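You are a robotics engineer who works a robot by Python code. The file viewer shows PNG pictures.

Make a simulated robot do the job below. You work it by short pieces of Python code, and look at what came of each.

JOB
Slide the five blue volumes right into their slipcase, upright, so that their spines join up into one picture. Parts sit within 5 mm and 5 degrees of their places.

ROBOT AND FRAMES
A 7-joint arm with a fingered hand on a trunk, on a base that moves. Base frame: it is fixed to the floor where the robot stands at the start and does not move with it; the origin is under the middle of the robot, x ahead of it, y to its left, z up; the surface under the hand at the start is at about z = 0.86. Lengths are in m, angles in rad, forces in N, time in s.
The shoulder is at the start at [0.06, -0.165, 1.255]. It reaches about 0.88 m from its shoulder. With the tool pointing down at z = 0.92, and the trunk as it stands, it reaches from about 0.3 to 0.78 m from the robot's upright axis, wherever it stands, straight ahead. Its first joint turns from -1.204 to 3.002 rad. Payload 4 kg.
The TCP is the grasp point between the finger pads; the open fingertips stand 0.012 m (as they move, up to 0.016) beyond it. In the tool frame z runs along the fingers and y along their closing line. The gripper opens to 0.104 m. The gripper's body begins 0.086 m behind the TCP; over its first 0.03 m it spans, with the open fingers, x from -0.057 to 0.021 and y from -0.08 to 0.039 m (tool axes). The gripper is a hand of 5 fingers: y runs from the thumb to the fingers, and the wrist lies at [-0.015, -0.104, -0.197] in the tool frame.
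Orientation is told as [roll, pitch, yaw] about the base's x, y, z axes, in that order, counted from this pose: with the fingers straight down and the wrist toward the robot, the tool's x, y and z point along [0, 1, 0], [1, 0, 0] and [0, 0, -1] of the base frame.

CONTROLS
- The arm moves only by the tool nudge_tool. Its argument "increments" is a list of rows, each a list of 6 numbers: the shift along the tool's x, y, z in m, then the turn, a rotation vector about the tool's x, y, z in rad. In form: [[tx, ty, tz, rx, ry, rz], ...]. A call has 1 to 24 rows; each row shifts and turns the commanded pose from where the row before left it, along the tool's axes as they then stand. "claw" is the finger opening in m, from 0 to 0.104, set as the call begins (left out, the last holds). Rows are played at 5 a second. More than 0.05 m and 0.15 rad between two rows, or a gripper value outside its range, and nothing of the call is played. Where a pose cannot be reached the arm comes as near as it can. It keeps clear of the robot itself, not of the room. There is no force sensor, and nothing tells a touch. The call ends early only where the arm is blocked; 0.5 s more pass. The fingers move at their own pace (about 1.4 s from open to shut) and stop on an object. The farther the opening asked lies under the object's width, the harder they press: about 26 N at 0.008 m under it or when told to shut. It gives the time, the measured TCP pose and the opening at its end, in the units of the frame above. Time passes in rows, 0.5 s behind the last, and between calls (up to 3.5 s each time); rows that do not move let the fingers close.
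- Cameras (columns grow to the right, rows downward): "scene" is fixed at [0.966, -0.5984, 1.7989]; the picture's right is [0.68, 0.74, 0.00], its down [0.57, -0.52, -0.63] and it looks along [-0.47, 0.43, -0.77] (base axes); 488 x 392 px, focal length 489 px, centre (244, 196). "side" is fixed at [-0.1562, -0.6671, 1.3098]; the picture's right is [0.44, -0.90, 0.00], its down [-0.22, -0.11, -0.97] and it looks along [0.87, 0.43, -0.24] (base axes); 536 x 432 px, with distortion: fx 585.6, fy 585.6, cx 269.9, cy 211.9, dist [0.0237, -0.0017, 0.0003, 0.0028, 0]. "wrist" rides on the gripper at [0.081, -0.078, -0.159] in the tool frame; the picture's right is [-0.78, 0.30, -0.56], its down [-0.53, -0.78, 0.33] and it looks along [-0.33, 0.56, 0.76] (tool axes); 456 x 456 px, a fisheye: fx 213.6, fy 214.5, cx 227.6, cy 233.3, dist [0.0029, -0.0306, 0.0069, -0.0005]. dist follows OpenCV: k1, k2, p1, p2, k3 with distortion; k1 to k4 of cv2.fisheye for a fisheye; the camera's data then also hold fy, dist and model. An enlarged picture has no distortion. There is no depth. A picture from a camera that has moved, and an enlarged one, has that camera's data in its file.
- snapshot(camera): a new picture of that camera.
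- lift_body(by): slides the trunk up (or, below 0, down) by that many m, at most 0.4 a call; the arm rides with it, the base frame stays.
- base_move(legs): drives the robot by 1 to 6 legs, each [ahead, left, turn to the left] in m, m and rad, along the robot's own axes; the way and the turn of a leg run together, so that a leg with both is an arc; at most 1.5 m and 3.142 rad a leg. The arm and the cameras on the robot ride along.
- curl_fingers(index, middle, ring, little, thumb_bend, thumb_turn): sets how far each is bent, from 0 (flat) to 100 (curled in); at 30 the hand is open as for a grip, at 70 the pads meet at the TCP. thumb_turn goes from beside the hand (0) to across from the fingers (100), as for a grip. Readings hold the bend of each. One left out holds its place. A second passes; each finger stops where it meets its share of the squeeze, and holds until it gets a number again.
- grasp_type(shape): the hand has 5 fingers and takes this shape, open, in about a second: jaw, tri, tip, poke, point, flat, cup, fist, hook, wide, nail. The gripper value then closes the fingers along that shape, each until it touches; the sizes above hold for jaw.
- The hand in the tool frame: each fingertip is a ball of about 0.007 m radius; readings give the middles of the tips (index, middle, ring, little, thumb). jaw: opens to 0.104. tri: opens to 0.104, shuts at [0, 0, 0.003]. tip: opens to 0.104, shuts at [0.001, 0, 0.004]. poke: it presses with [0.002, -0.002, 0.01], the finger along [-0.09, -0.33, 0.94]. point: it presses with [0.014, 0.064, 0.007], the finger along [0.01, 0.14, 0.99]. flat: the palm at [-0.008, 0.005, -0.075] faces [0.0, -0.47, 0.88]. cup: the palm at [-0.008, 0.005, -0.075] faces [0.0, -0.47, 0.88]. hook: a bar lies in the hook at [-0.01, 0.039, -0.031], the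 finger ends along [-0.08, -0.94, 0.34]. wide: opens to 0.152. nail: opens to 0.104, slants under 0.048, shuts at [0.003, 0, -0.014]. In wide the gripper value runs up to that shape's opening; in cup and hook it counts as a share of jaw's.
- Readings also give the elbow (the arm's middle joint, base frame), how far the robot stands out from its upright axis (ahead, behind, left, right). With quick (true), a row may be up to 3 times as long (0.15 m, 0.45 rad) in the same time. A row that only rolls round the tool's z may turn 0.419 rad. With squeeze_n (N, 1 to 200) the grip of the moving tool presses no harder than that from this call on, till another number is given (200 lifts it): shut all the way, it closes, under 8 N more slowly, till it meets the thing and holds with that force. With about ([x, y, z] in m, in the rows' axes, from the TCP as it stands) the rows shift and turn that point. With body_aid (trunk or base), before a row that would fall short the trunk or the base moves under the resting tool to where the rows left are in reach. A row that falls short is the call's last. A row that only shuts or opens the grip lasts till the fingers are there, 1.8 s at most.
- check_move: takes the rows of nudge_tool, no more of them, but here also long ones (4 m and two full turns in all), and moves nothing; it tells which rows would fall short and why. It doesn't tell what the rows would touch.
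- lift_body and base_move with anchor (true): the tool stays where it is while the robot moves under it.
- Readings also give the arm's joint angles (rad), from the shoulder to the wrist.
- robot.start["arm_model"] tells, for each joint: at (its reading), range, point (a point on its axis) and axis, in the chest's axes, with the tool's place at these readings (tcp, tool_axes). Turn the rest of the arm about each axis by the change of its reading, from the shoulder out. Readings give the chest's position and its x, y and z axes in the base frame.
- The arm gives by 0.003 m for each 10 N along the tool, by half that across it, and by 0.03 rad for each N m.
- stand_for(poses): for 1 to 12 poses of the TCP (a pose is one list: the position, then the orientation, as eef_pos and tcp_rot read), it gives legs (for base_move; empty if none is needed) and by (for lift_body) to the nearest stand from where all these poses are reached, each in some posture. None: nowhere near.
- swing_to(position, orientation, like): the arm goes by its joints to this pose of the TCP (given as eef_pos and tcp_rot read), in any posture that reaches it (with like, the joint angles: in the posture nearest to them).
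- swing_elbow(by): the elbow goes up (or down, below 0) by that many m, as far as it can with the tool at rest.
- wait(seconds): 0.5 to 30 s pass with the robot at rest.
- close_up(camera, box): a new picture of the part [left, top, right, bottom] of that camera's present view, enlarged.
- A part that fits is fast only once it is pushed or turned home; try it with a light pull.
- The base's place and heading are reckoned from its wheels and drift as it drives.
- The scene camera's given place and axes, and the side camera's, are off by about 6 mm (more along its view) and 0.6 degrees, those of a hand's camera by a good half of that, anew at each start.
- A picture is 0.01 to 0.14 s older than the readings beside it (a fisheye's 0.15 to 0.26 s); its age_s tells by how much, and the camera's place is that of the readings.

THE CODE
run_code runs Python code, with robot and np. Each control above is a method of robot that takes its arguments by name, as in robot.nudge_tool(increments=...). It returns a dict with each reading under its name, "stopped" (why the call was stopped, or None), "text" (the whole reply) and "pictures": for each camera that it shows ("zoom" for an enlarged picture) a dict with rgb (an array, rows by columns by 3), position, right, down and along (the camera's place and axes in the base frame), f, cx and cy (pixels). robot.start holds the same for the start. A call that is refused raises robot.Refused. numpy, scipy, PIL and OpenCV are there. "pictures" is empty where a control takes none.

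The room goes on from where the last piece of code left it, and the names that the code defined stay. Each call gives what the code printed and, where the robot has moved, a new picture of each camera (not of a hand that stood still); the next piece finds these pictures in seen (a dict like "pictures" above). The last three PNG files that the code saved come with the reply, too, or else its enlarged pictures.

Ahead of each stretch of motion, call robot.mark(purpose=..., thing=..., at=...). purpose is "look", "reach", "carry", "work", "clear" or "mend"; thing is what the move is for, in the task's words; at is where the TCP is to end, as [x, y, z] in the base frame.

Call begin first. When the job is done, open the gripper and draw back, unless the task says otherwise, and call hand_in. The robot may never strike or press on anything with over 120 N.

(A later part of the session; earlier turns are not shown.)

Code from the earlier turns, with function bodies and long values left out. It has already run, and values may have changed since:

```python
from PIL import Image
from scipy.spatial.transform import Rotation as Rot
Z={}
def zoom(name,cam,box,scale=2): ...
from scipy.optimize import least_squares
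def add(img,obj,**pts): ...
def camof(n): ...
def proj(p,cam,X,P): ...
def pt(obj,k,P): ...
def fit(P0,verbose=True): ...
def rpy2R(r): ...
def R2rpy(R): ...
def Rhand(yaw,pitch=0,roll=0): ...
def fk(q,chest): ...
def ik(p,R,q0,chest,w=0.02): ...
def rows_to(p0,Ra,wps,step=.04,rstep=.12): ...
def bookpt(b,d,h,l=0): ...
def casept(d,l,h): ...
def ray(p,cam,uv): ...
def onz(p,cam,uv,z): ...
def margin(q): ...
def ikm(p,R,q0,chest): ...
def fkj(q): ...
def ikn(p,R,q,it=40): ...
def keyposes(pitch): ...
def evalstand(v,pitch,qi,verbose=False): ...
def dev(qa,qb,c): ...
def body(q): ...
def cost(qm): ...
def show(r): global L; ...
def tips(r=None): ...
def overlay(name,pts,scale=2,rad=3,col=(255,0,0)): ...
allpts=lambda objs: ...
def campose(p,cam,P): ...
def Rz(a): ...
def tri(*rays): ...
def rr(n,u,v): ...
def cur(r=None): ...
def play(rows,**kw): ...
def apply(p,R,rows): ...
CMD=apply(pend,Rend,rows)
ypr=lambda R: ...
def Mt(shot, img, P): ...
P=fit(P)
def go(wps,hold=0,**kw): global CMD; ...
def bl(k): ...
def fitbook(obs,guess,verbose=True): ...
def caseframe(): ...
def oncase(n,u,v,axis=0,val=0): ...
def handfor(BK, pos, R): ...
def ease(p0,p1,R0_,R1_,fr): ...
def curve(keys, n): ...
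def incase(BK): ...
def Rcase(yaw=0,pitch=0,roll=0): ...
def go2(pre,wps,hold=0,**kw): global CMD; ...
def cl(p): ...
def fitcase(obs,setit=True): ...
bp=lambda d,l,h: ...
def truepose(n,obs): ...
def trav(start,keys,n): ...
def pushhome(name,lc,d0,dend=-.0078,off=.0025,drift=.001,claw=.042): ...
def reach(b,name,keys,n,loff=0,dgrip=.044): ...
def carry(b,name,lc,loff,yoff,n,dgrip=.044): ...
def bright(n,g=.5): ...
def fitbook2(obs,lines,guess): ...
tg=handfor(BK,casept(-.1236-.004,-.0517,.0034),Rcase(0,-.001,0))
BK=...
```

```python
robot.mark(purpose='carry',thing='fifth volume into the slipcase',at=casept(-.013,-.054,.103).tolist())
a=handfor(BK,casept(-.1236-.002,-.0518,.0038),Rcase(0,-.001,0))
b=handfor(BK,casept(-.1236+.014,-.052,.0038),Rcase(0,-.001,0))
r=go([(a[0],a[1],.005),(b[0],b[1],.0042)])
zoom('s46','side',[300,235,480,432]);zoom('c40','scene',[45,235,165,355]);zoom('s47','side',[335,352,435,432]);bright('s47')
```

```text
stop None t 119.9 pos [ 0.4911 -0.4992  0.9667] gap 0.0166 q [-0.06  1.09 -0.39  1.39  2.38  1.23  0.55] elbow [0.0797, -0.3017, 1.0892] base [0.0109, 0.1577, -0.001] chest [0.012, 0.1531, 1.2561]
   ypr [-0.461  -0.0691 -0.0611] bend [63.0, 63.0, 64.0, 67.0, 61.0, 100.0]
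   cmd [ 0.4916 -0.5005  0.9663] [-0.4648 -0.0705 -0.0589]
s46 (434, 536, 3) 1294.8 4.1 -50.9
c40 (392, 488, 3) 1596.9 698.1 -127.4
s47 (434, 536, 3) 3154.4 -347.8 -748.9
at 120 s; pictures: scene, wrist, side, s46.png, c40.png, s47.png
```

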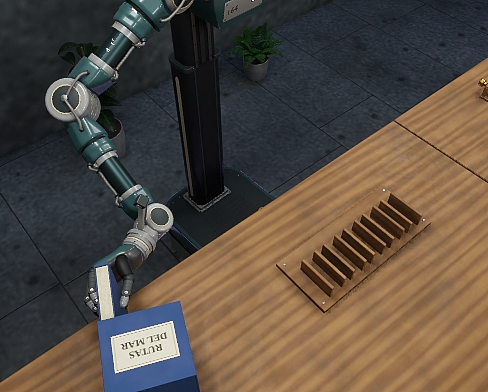

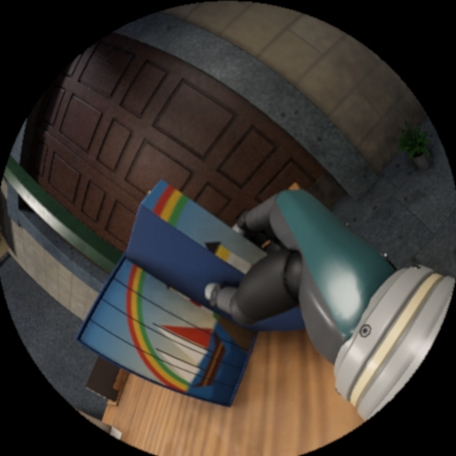

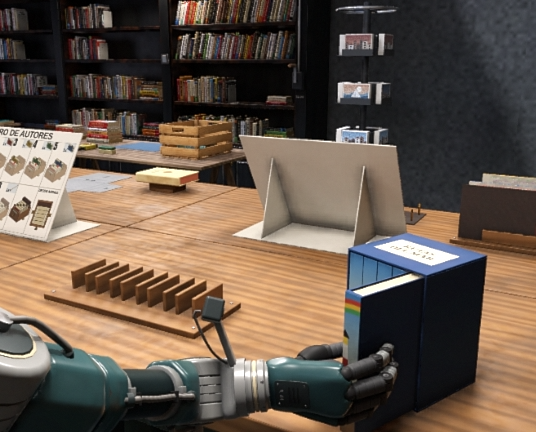

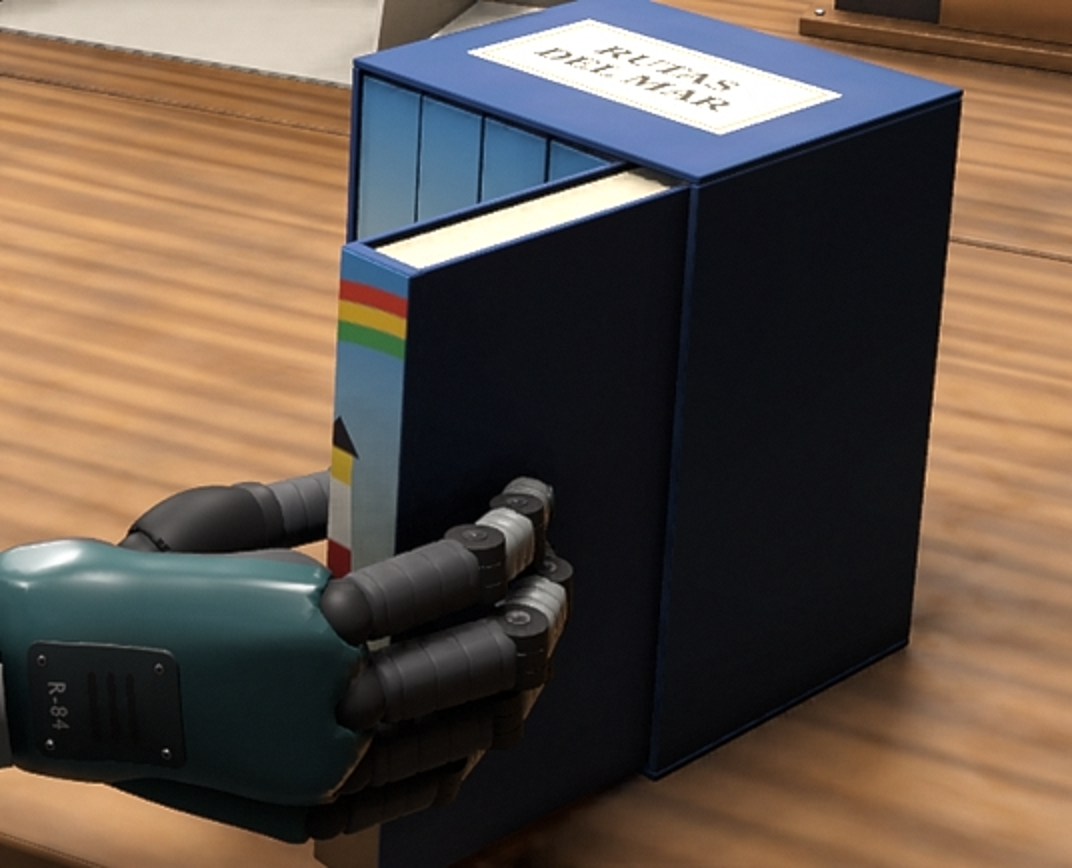

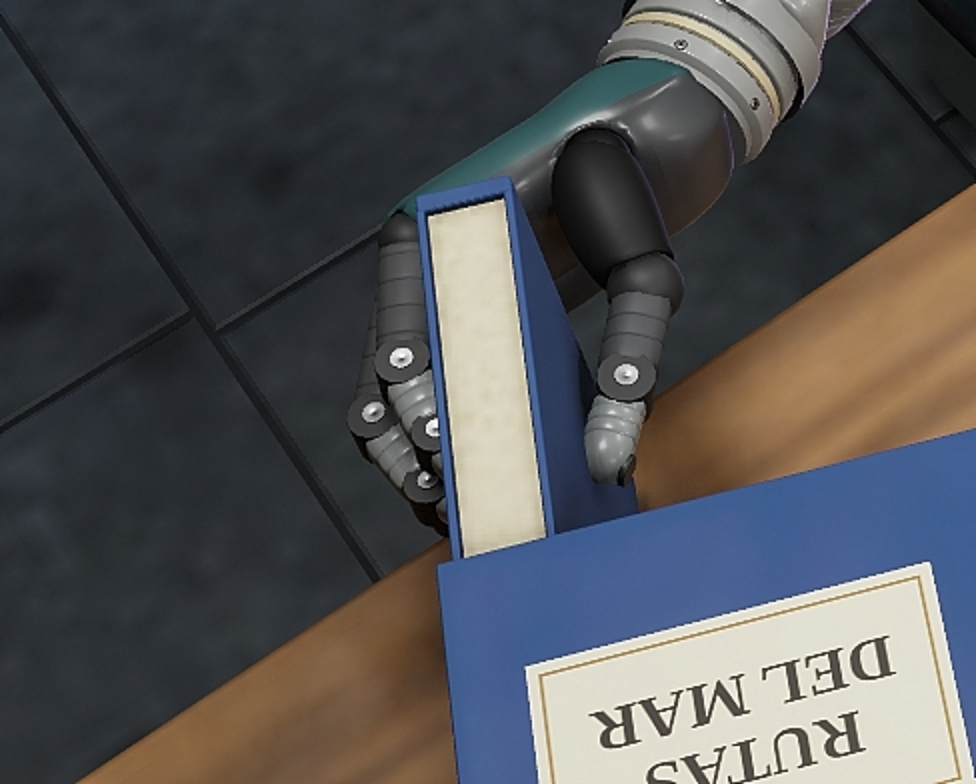

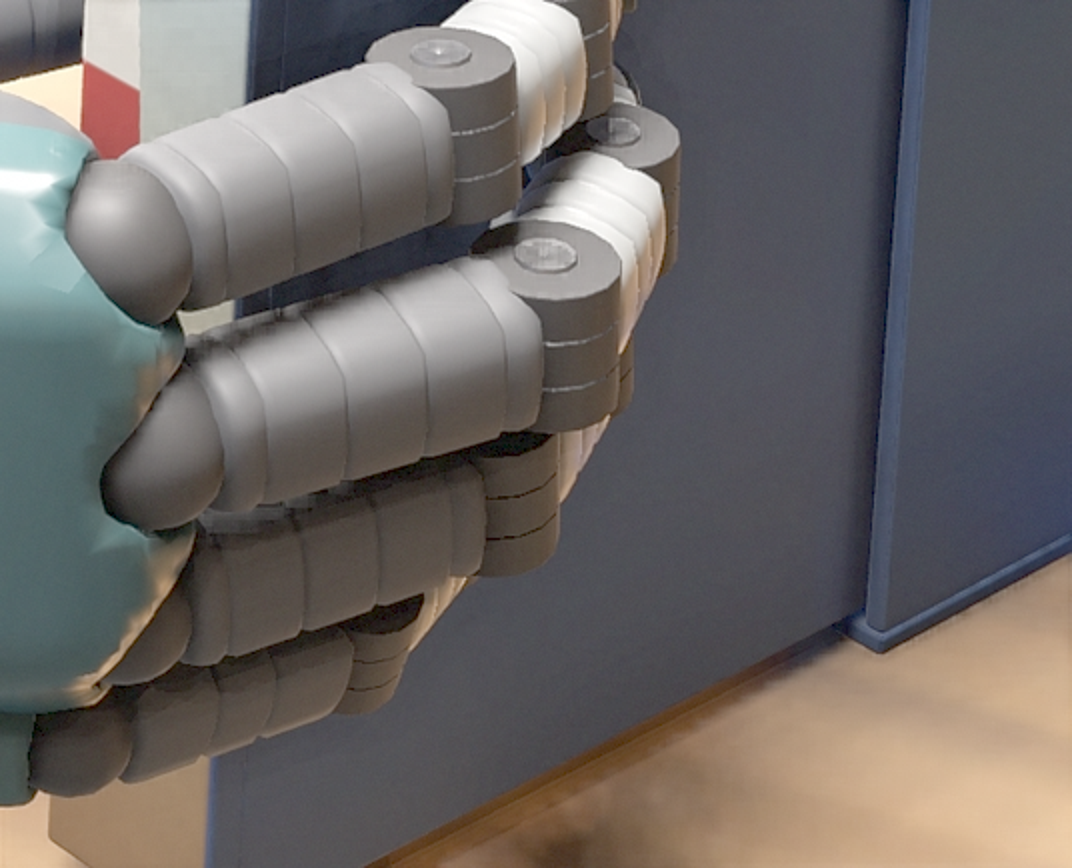

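```python
b=handfor(BK,casept(-.1236+.054,-.0526,.0034),Rcase(0,0,0))
e=handfor(BK,casept(-.1236+.0665,-.0526,.0023),Rcase(0,0,0))
r=go([(b[0],b[1],.0085),(e[0],e[1],.0065)]);print(r['fingertips'])
zoom('s48','side',[320,235,500,432]);zoom('c41','scene',[70,255,205,385])
```

```text
stop None t 122.1 pos [ 0.548  -0.535   0.9655] gap 0.0167 q [ 0.24  0.95 -0.44  1.07  2.28  1.02  0.51] elbow [0.1373, -0.2788, 1.0617] base [0.0108, 0.1577, -0.003] chest [0.0114, 0.1543, 1.2559]
   ypr [-0.464  -0.0661 -0.0631] bend [63.0, 64.0, 64.0, 66.0, 61.0, 100.0]
   cmd [ 0.5537 -0.5338  0.9652] [-0.465  -0.0674 -0.0585]
[[0.0048, 0.0159, 0.0043], [-0.0111, 0.0159, 0.0045], [-0.0262, 0.015, -0.0003], [-0.0429, 0.0137, -0.0117], [0.0001, -0.0187, 0.0027]]
s48 (434, 536, 3) 1294.8 -39.6 -50.8
c41 (392, 488, 3) 1474.1 565.1 -177.9
at 122 s; pictures: scene, wrist, side, s48.png, c41.png
```

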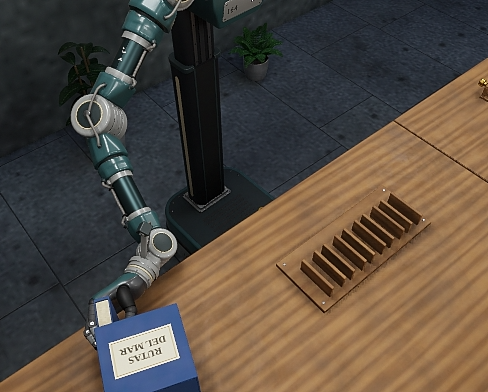

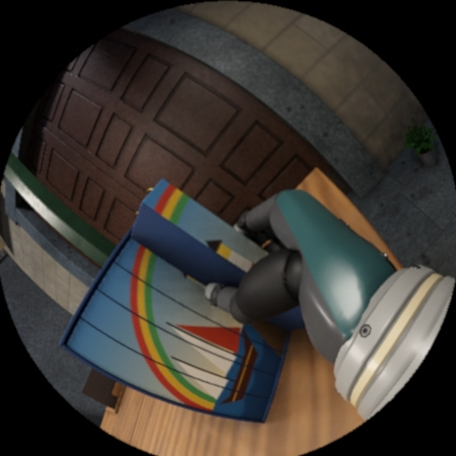

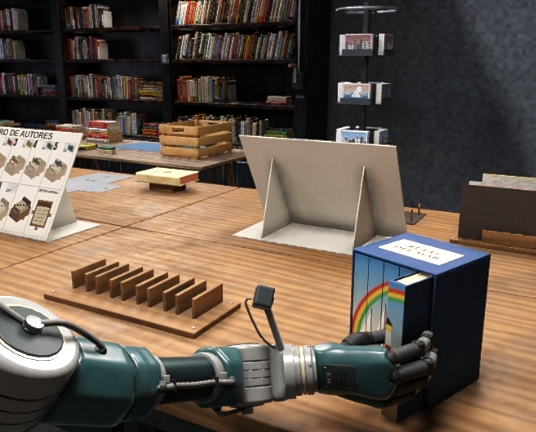

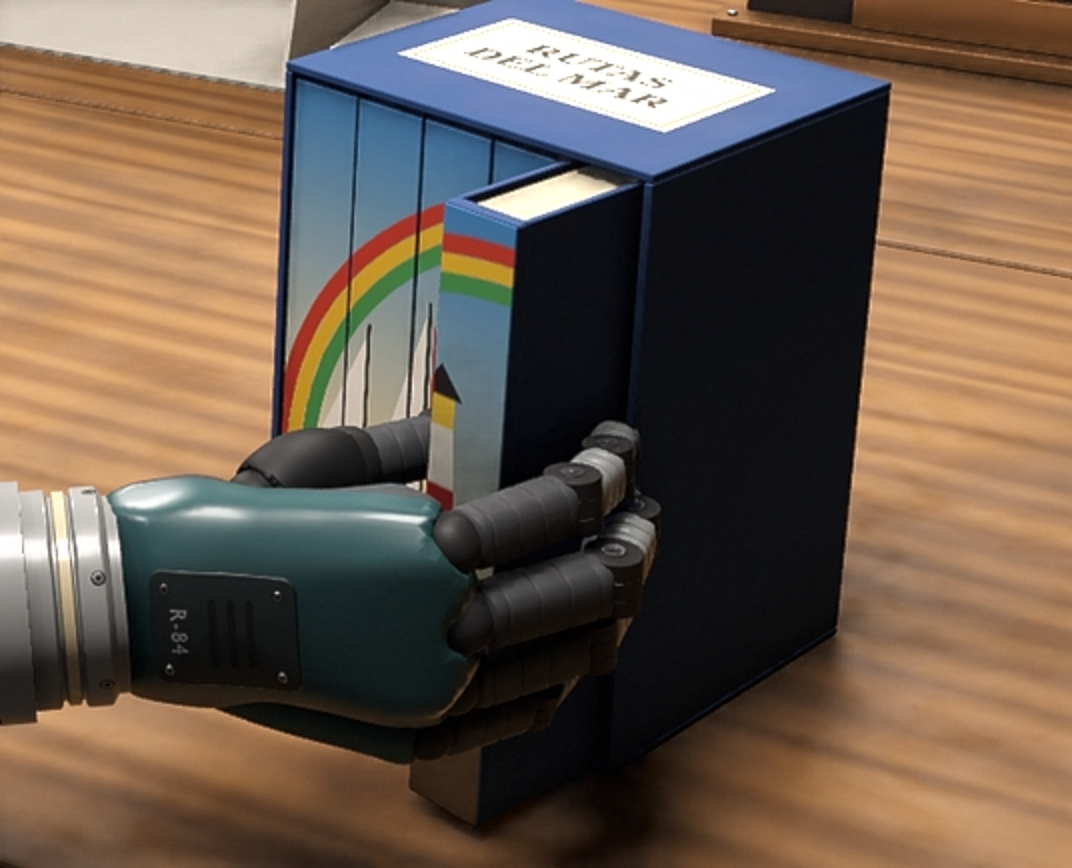

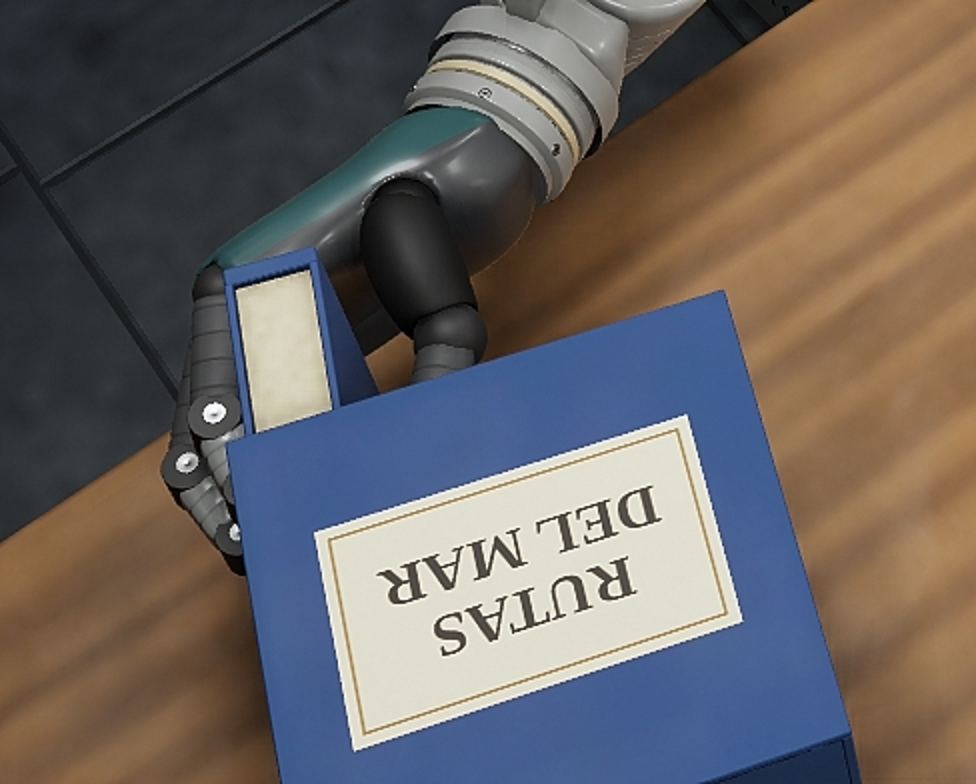

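```python
fitcase({'s48':dict(FLT=(287,63),FRT=(649,177),BRT=(891,84),BRB=(836,632),FL=(399,54),FR=(666,131),BR=(776,91),BL=(512,19)),'c41':dict(FRT=(226,442),FLT=(724,290),BLT=(851,731),FL=(688,415),FR=(315,533),BR=(354,750),BL=(743,621))})
BK=fitbook({'s48':dict(FLT=(445,202),FRT=(517,226),FRB=(475,825),FLB=(409,789)),'c41':dict(FRT=(223,269),FLT=(314,247))},[.51,-.51,.864,-.42,0,0]);incase(BK)
print('cmd in case',cl(CMD[0]).round(4),'read',cl(cur()[0]).round(4),[(1000*cl(t)).round(1).tolist() for t in tips()])
```

```text
case [ 0.5783 -0.4891 -0.4073] rms 1.05 centre moved (start frame, mm) [18.8 13.7  0. ] turn deg -1.01
book [ 0.509  -0.513   0.8652 -0.4371  0.0054  0.0019] rms 0.98 max 1.6
 tcp in book [0.0488 0.0003 0.1002] rel ypr [0.0321 0.0711 0.0624]
 ypr in case [-0.0298  0.0054  0.0019]
  FLT [-52.9 -37.5 187.2]
  FLB [-53.8 -37.1   3.8]
  FRT [-53.6 -62.1 187.2]
  FRB [-54.6 -61.7   3.8]
  BLT [ 70.7 -41.2 186.6]
  BLB [ 69.7 -40.8   3.2]
  BRT [ 70.  -65.8 186.5]
  BRB [ 69.  -65.4   3.1]
cmd in case [-0.0049 -0.0508  0.1038] read [-0.0097 -0.0542  0.1042] [[-6.6, -69.9, 110.2], [-5.5, -71.0, 94.4], [-9.2, -70.8, 79.0], [-19.5, -70.0, 61.5], [-5.8, -35.7, 103.3]]
at 122 s; pictures: none, as the robot has not moved
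```

```python
RH=Rhand(P['case'][2]+.02);lc=cl(BK[0])[1];d0=cl(BK[0])[0];lp=lc+.028-.0005;dend=-.0078
robot.mark(purpose='work',thing='push fifth volume home',at=casept(dend,lp-.001,.08).tolist())
rel=(CMD[0]+Rcase()@[-.006,-.001,-.001],CMD[1],.004)
rows=rows_to(*CMD,[rel])+[[0]*6]*2
p1,R1=apply(*CMD,rows);l0=cl(p1)[1]
rows+=rows_to(p1,R1,[(casept(d0+.022,l0+.001,.1),CMD[1],.014),(casept(d0-.017,l0+.003,.088),RH,.022),(casept(d0-.022,(l0+lp)/2,.083),RH,.016),(casept(d0-.018,lp,.08),RH,.017),(casept(d0-.006,lp,.08),RH,.0061),(casept(dend-.008,lp-.001,.08),RH,.009),(casept(dend,lp-.001,.08),RH,.0041)])
print(len(rows));r=play(rows,claw=.042);CMD=apply(*CMD,rows) if not r['stopped'] else cur(r);print(CMD[0])
zoom('s49','side',[330,230,510,427]);zoom('c42','scene',[75,265,205,392]);zoom('w19','wrist',[60,140,290,370])
```

```text
19
stop None t 126.4 pos [ 0.5605 -0.5074  0.9418] gap 0.0404 q [ 0.21  0.96 -0.44  1.14  2.35  0.97  0.48] elbow [0.128, -0.2775, 1.0606] base [0.0109, 0.1577, -0.001] chest [0.0094, 0.1556, 1.2536]
   ypr [-0.3932 -0.0002  0.001 ] bend [54.0, 54.0, 53.0, 54.0, 54.0, 100.0]
[ 0.56208176 -0.50706293  0.94134552]
s49 (434, 536, 3) 1294.8 -61.6 -39.7
c42 (392, 488, 3) 1508.9 565.0 -213.0
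w19 (456, 456, 3) 270.0 356.9 168.5
at 126 s; pictures: scene, wrist, side, s49.png, c42.png, w19.png
```

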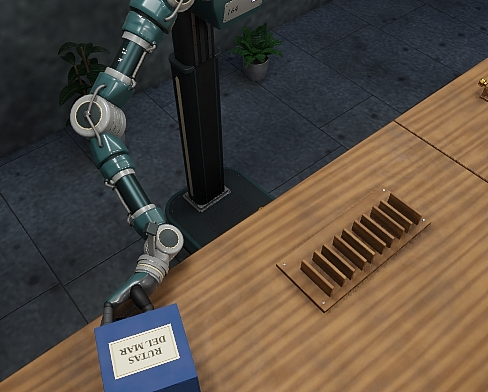

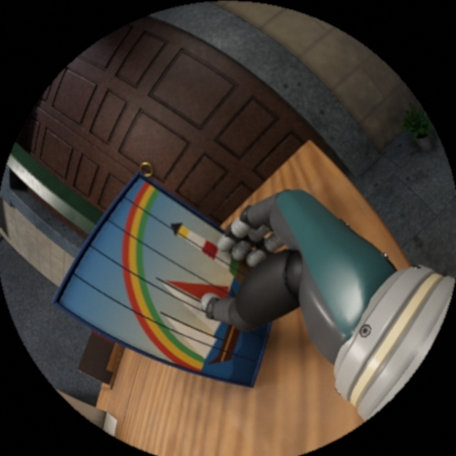

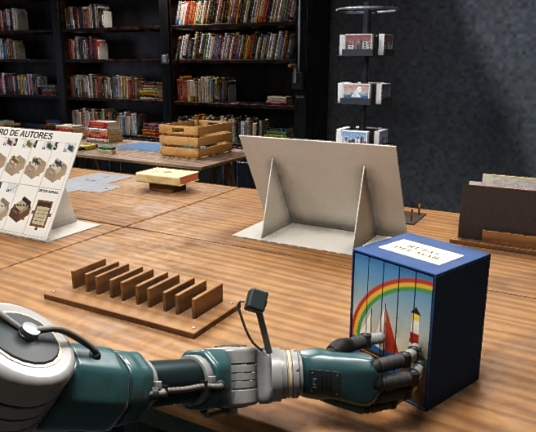

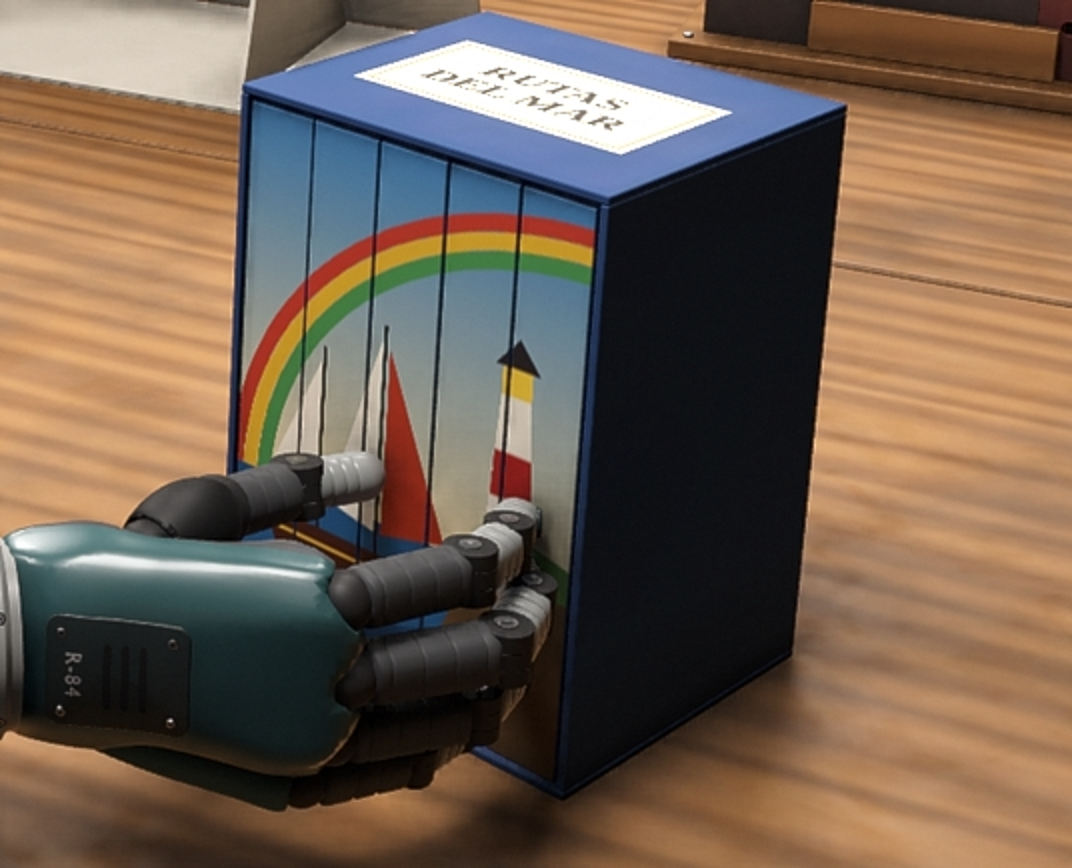

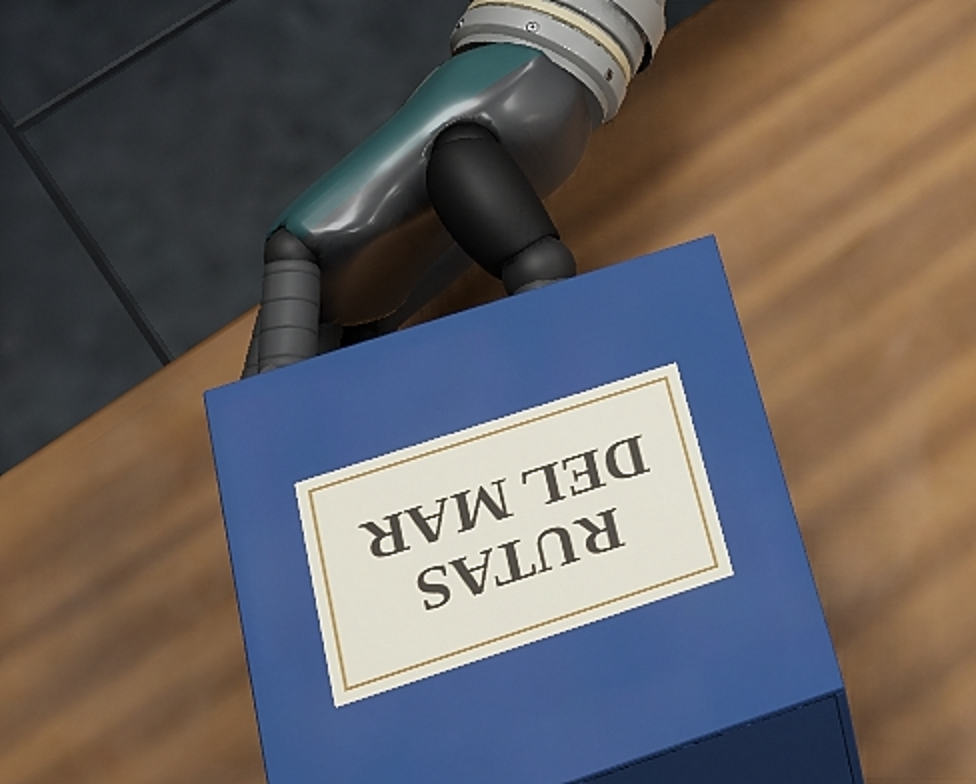

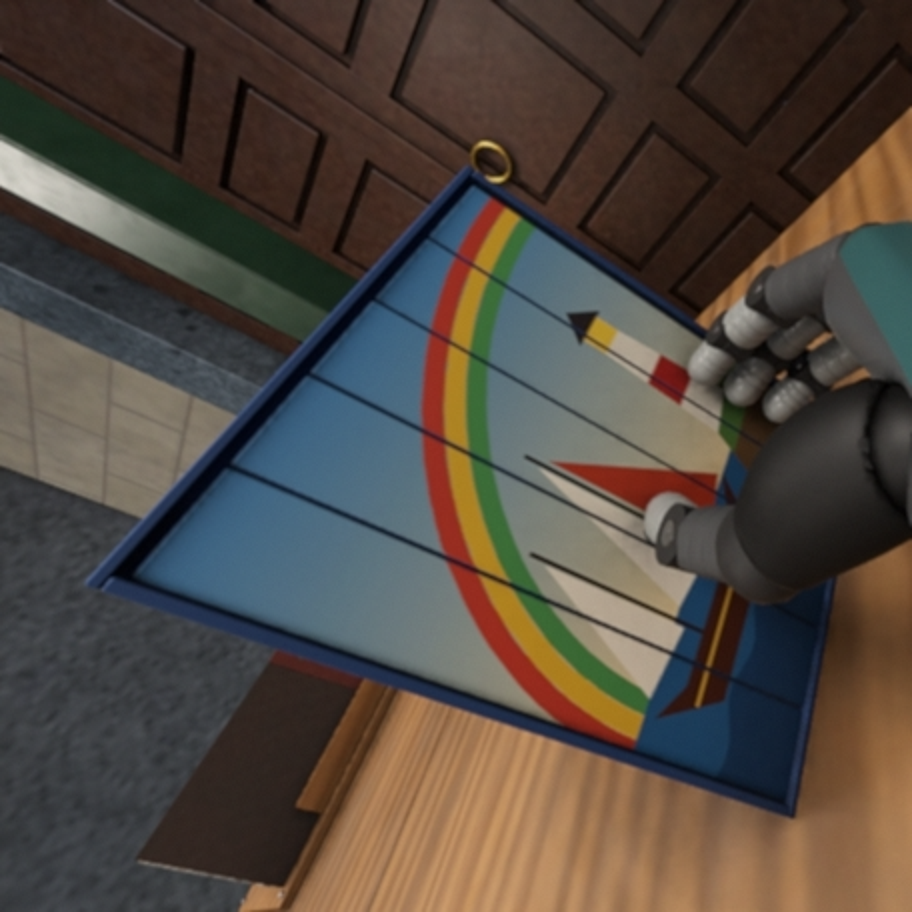

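```python
fitcase({'s49':dict(FLT=(243,85),FRT=(606,199),BRT=(847,106),BLT=(486,13),FRB=(562,800),BRB=(792,655),FL=(355,76),FR=(622,154),BR=(732,113),BL=(468,41)),'c42':dict(FRT=(203,393),FLT=(714,236),BLT=(843,688),FL=(677,363),FR=(295,484),BR=(335,707),BL=(733,574))})
zoom('s50','side',[350,238,440,308]);zoom('s51','side',[385,365,445,420]);bright('s51',.6)
```

```text
case [ 0.5783 -0.4893 -0.4066] rms 1.1 centre moved (start frame, mm) [18.9 13.6  0. ] turn deg -0.97
s50 (434, 536, 3) 3507.8 -478.5 -148.3
s51 (434, 536, 3) 4639.8 -873.7 -1206.3
at 126 s; pictures: s50.png, s51.png
```

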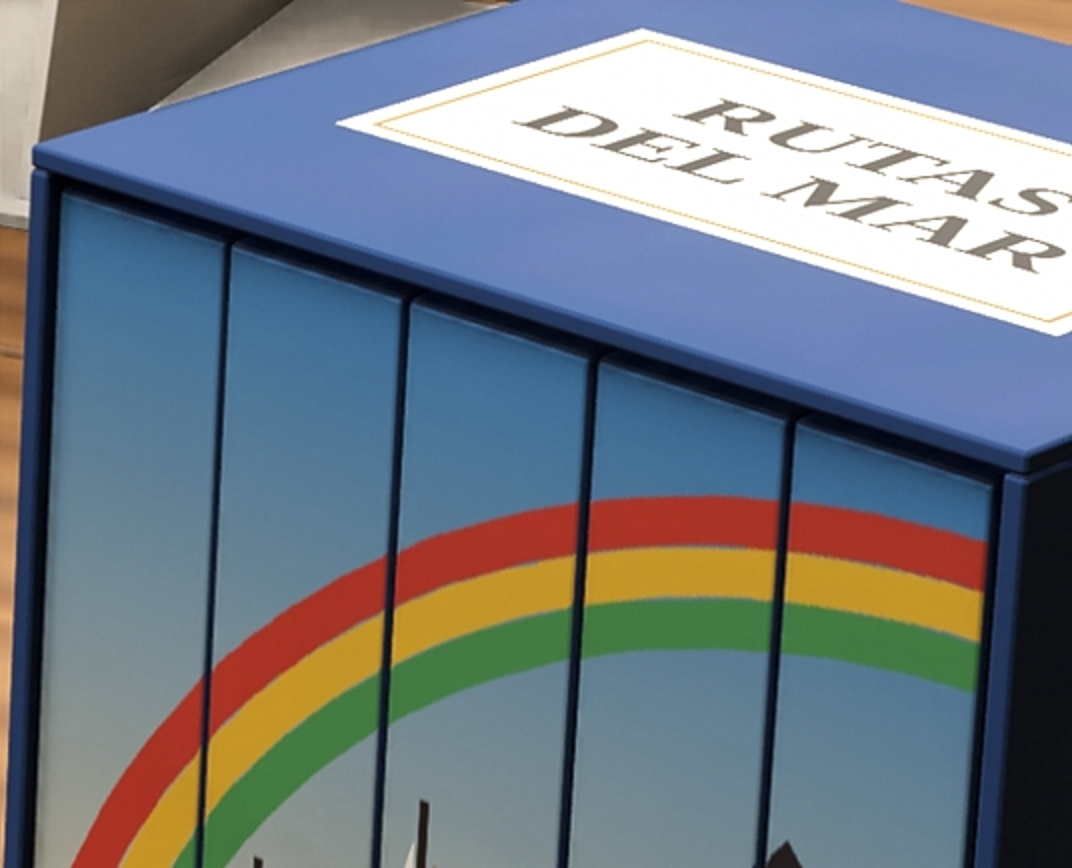

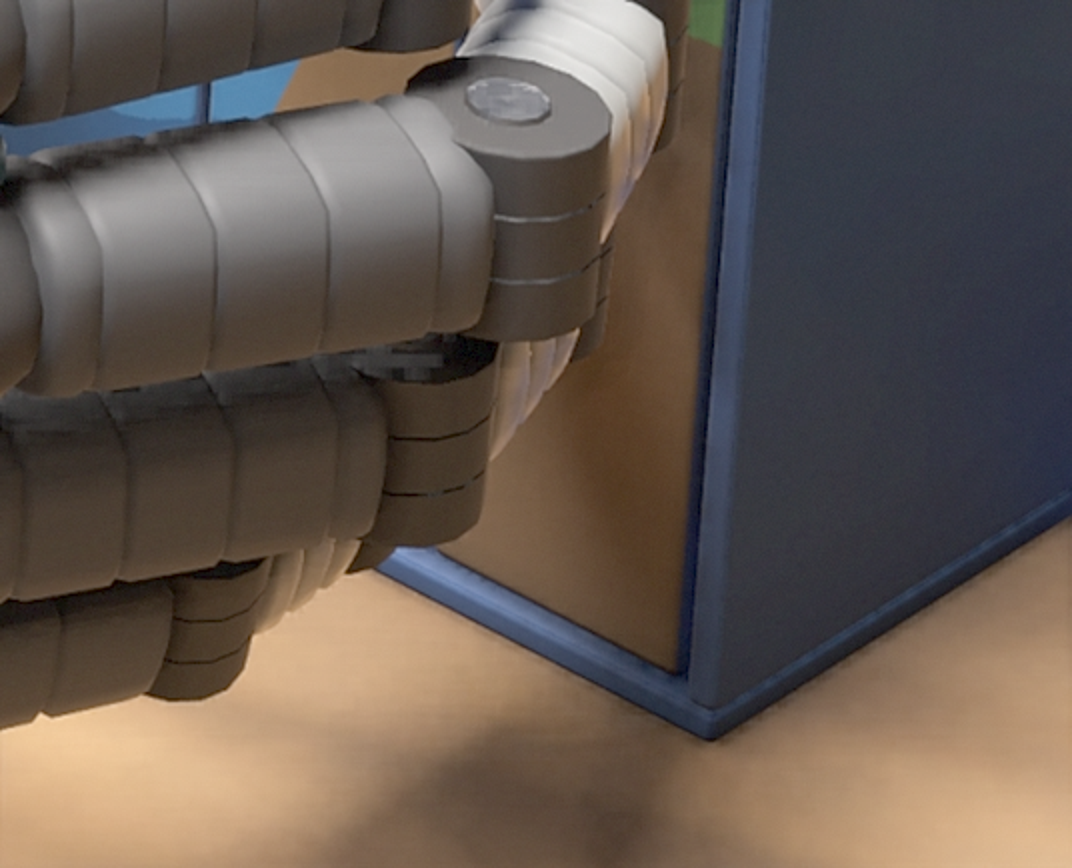

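```python
l0=cl(CMD[0])[1];endp=casept(-.15,l0+.05,.15)
robot.mark(purpose='clear',thing='slipcase with the five volumes',at=endp.tolist())
r=go([(casept(-.016,l0,.081),CMD[1],.009),(casept(-.036,l0+.002,.085),CMD[1],.021)])
r=go(ease(CMD[0],endp,CMD[1],CMD[1],[.12,.32,.55,.77,.92,1]),claw=.104)
zoom('s52','side',[335,230,505,425]);zoom('s53','side',[345,345,440,420]);bright('s53',.6);zoom('c43','scene',[75,265,205,392])
```

```text
stop None t 127.3 pos [ 0.5355 -0.495   0.9481] gap 0.0426 q [ 0.09  1.03 -0.44  1.29  2.42  1.06  0.48] elbow [0.103, -0.2938, 1.0752] base [0.0109, 0.1577, -0.001] chest [0.0095, 0.1552, 1.2534]
   ypr [-0.3912  0.0018  0.001 ] bend [54.0, 54.0, 53.0, 54.0, 54.0, 100.0]
   cmd [ 0.5371 -0.4941  0.9463] [-0.3873  0.      0.    ]
stop None t 129.0 pos [ 0.451  -0.4069  1.0116] gap 0.1036 q [-0.37  1.33 -0.3   1.9   2.61  1.51  0.53] elbow [0.0573, -0.3355, 1.1718] base [0.0109, 0.1577, -0.001] chest [0.0109, 0.1538, 1.2577]
   ypr [-0.3912  0.0018  0.001 ] bend [30.0, 30.0, 30.0, 31.0, 33.0, 97.0]
   cmd [ 0.4513 -0.4049  1.0113] [-0.3873  0.      0.    ]
s52 (434, 536, 3) 1307.9 -65.0 -40.1
s53 (434, 536, 3) 3323.1 -423.2 -746.9
c43 (392, 488, 3) 1508.9 565.0 -213.0
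at 129 s; pictures: scene, wrist, side, s52.png, s53.png, c43.png
```

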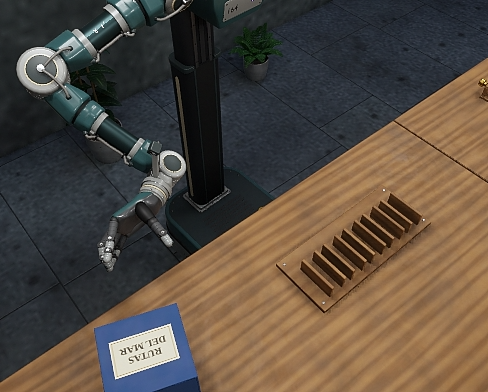

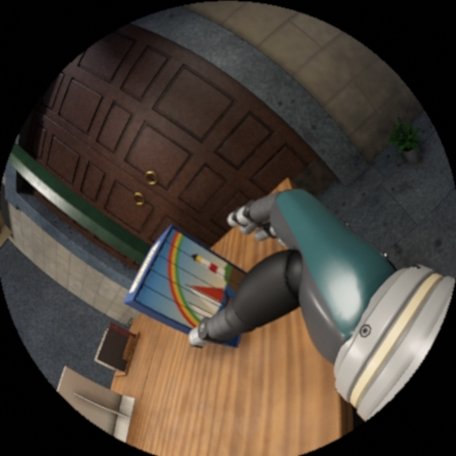

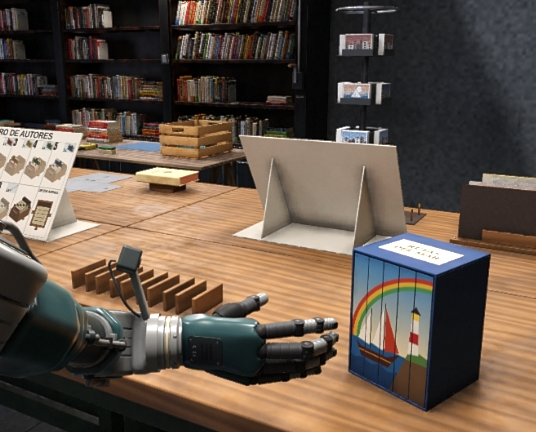

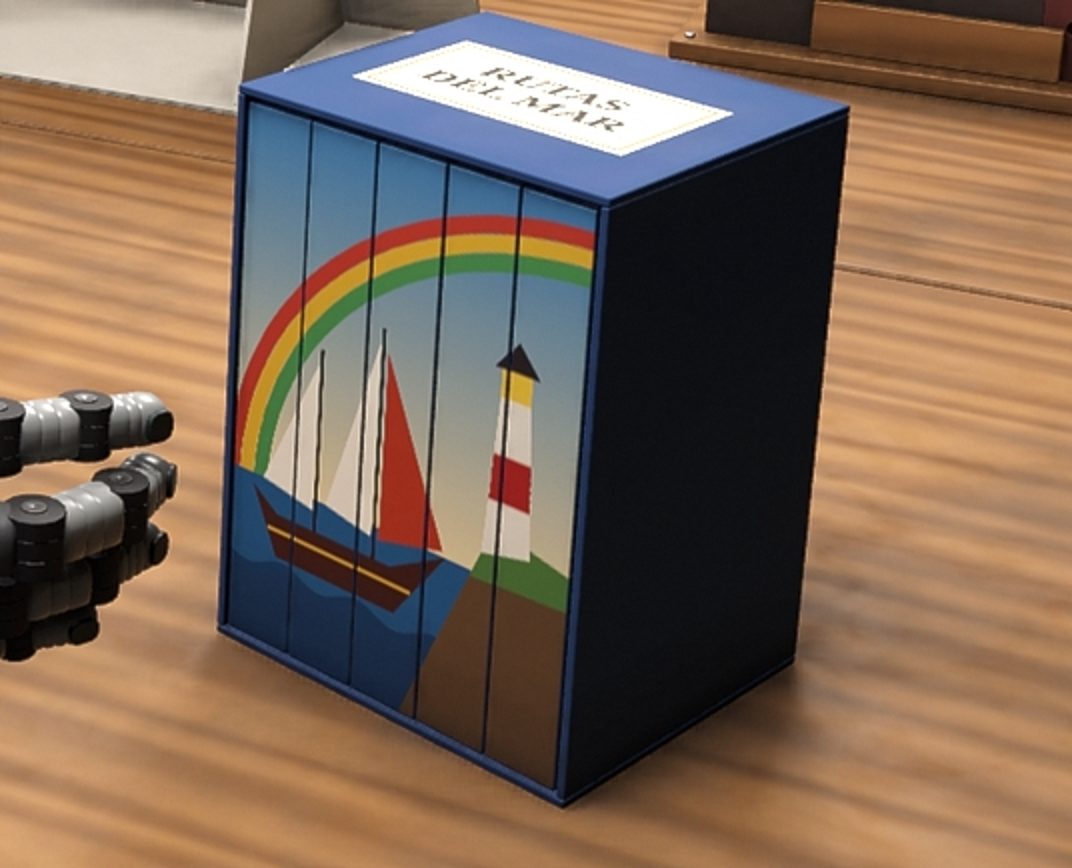

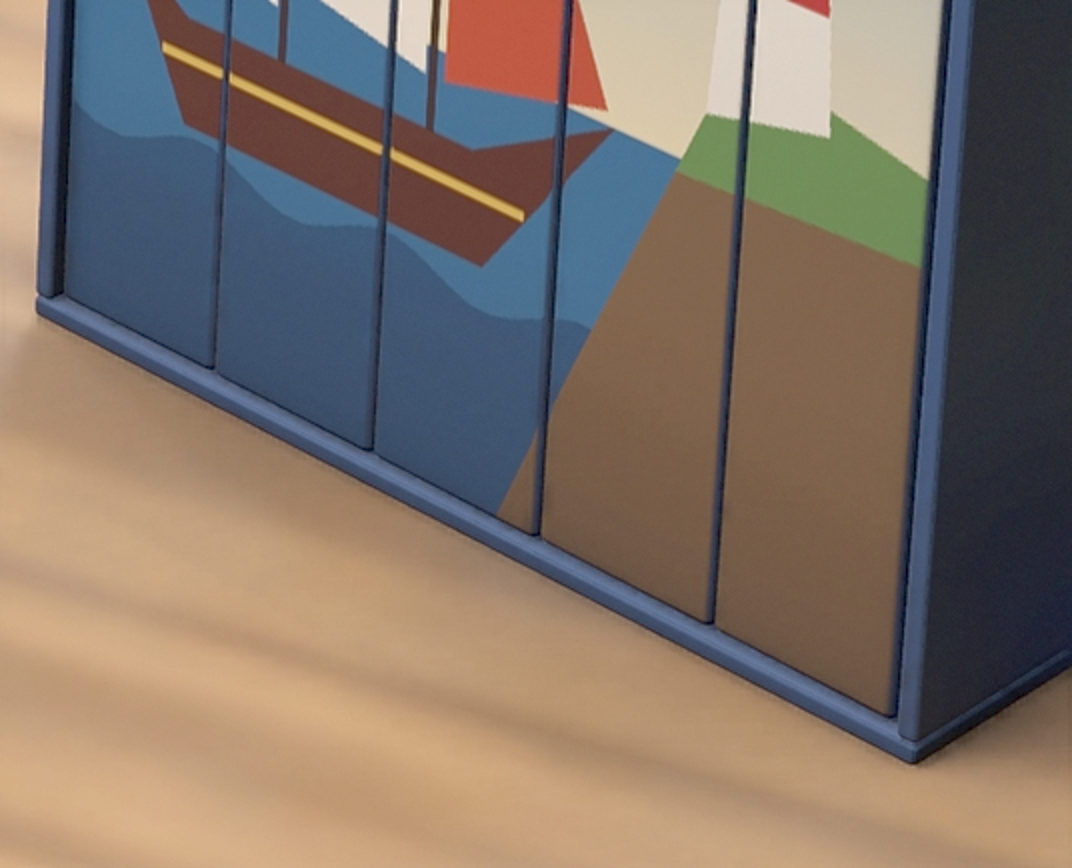

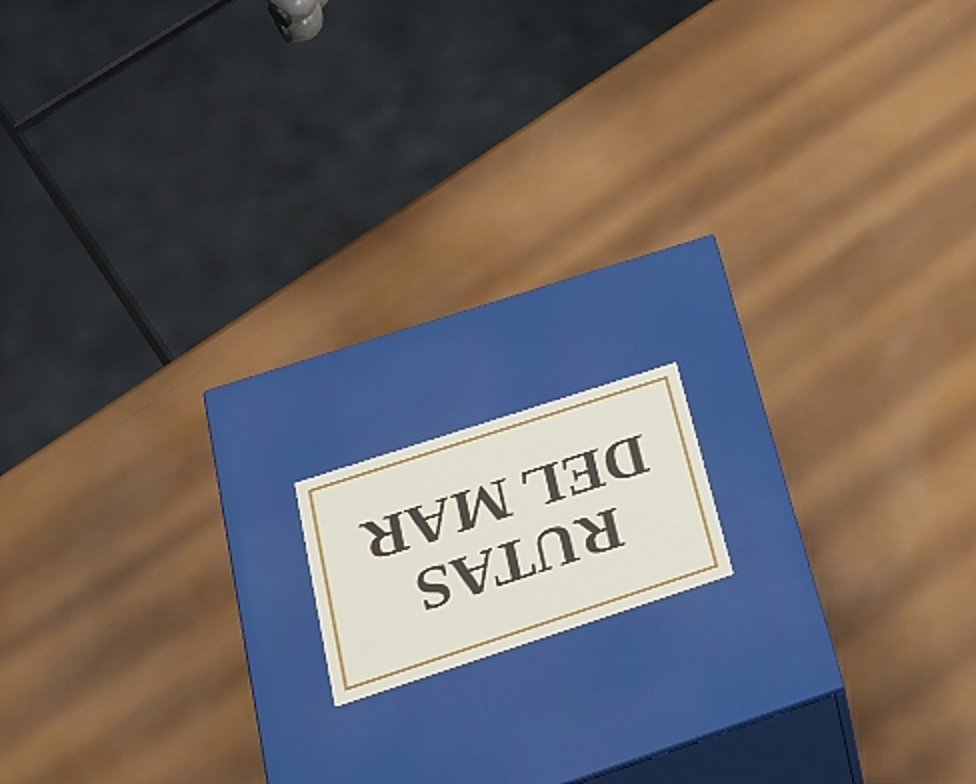

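```python
bot=[(212,368),(370,450),(535,535),(709,625),(892,718)];top=[(224,243),(400,299),(589,358),(786,420),(993,486)]
for i,(b,t) in enumerate(zip(bot,top)):
    B=oncase('s53',*b,2,.0028);T=oncase('s50',*t,0,B[0])
    print(i+1,'spine depth mm',round(B[0]*1000,1),'centre mm',round(B[1]*1000+12.3,1),'lean deg',round(np.degrees((T[1]-B[1])/.183),2))
```

```text
1 spine depth mm 2.6 centre mm 52.9 lean deg 0.12
2 spine depth mm 2.4 centre mm 26.8 lean deg 0.19
3 spine depth mm 2.3 centre mm 0.9 lean deg 0.06
4 spine depth mm 2.1 centre mm -25.2 lean deg 0.05
5 spine depth mm 2.2 centre mm -51.2 lean deg 0.06
at 129 s; pictures: none, as the robot has not moved
```

Request:
hand_in()

```text
Handed in.
```

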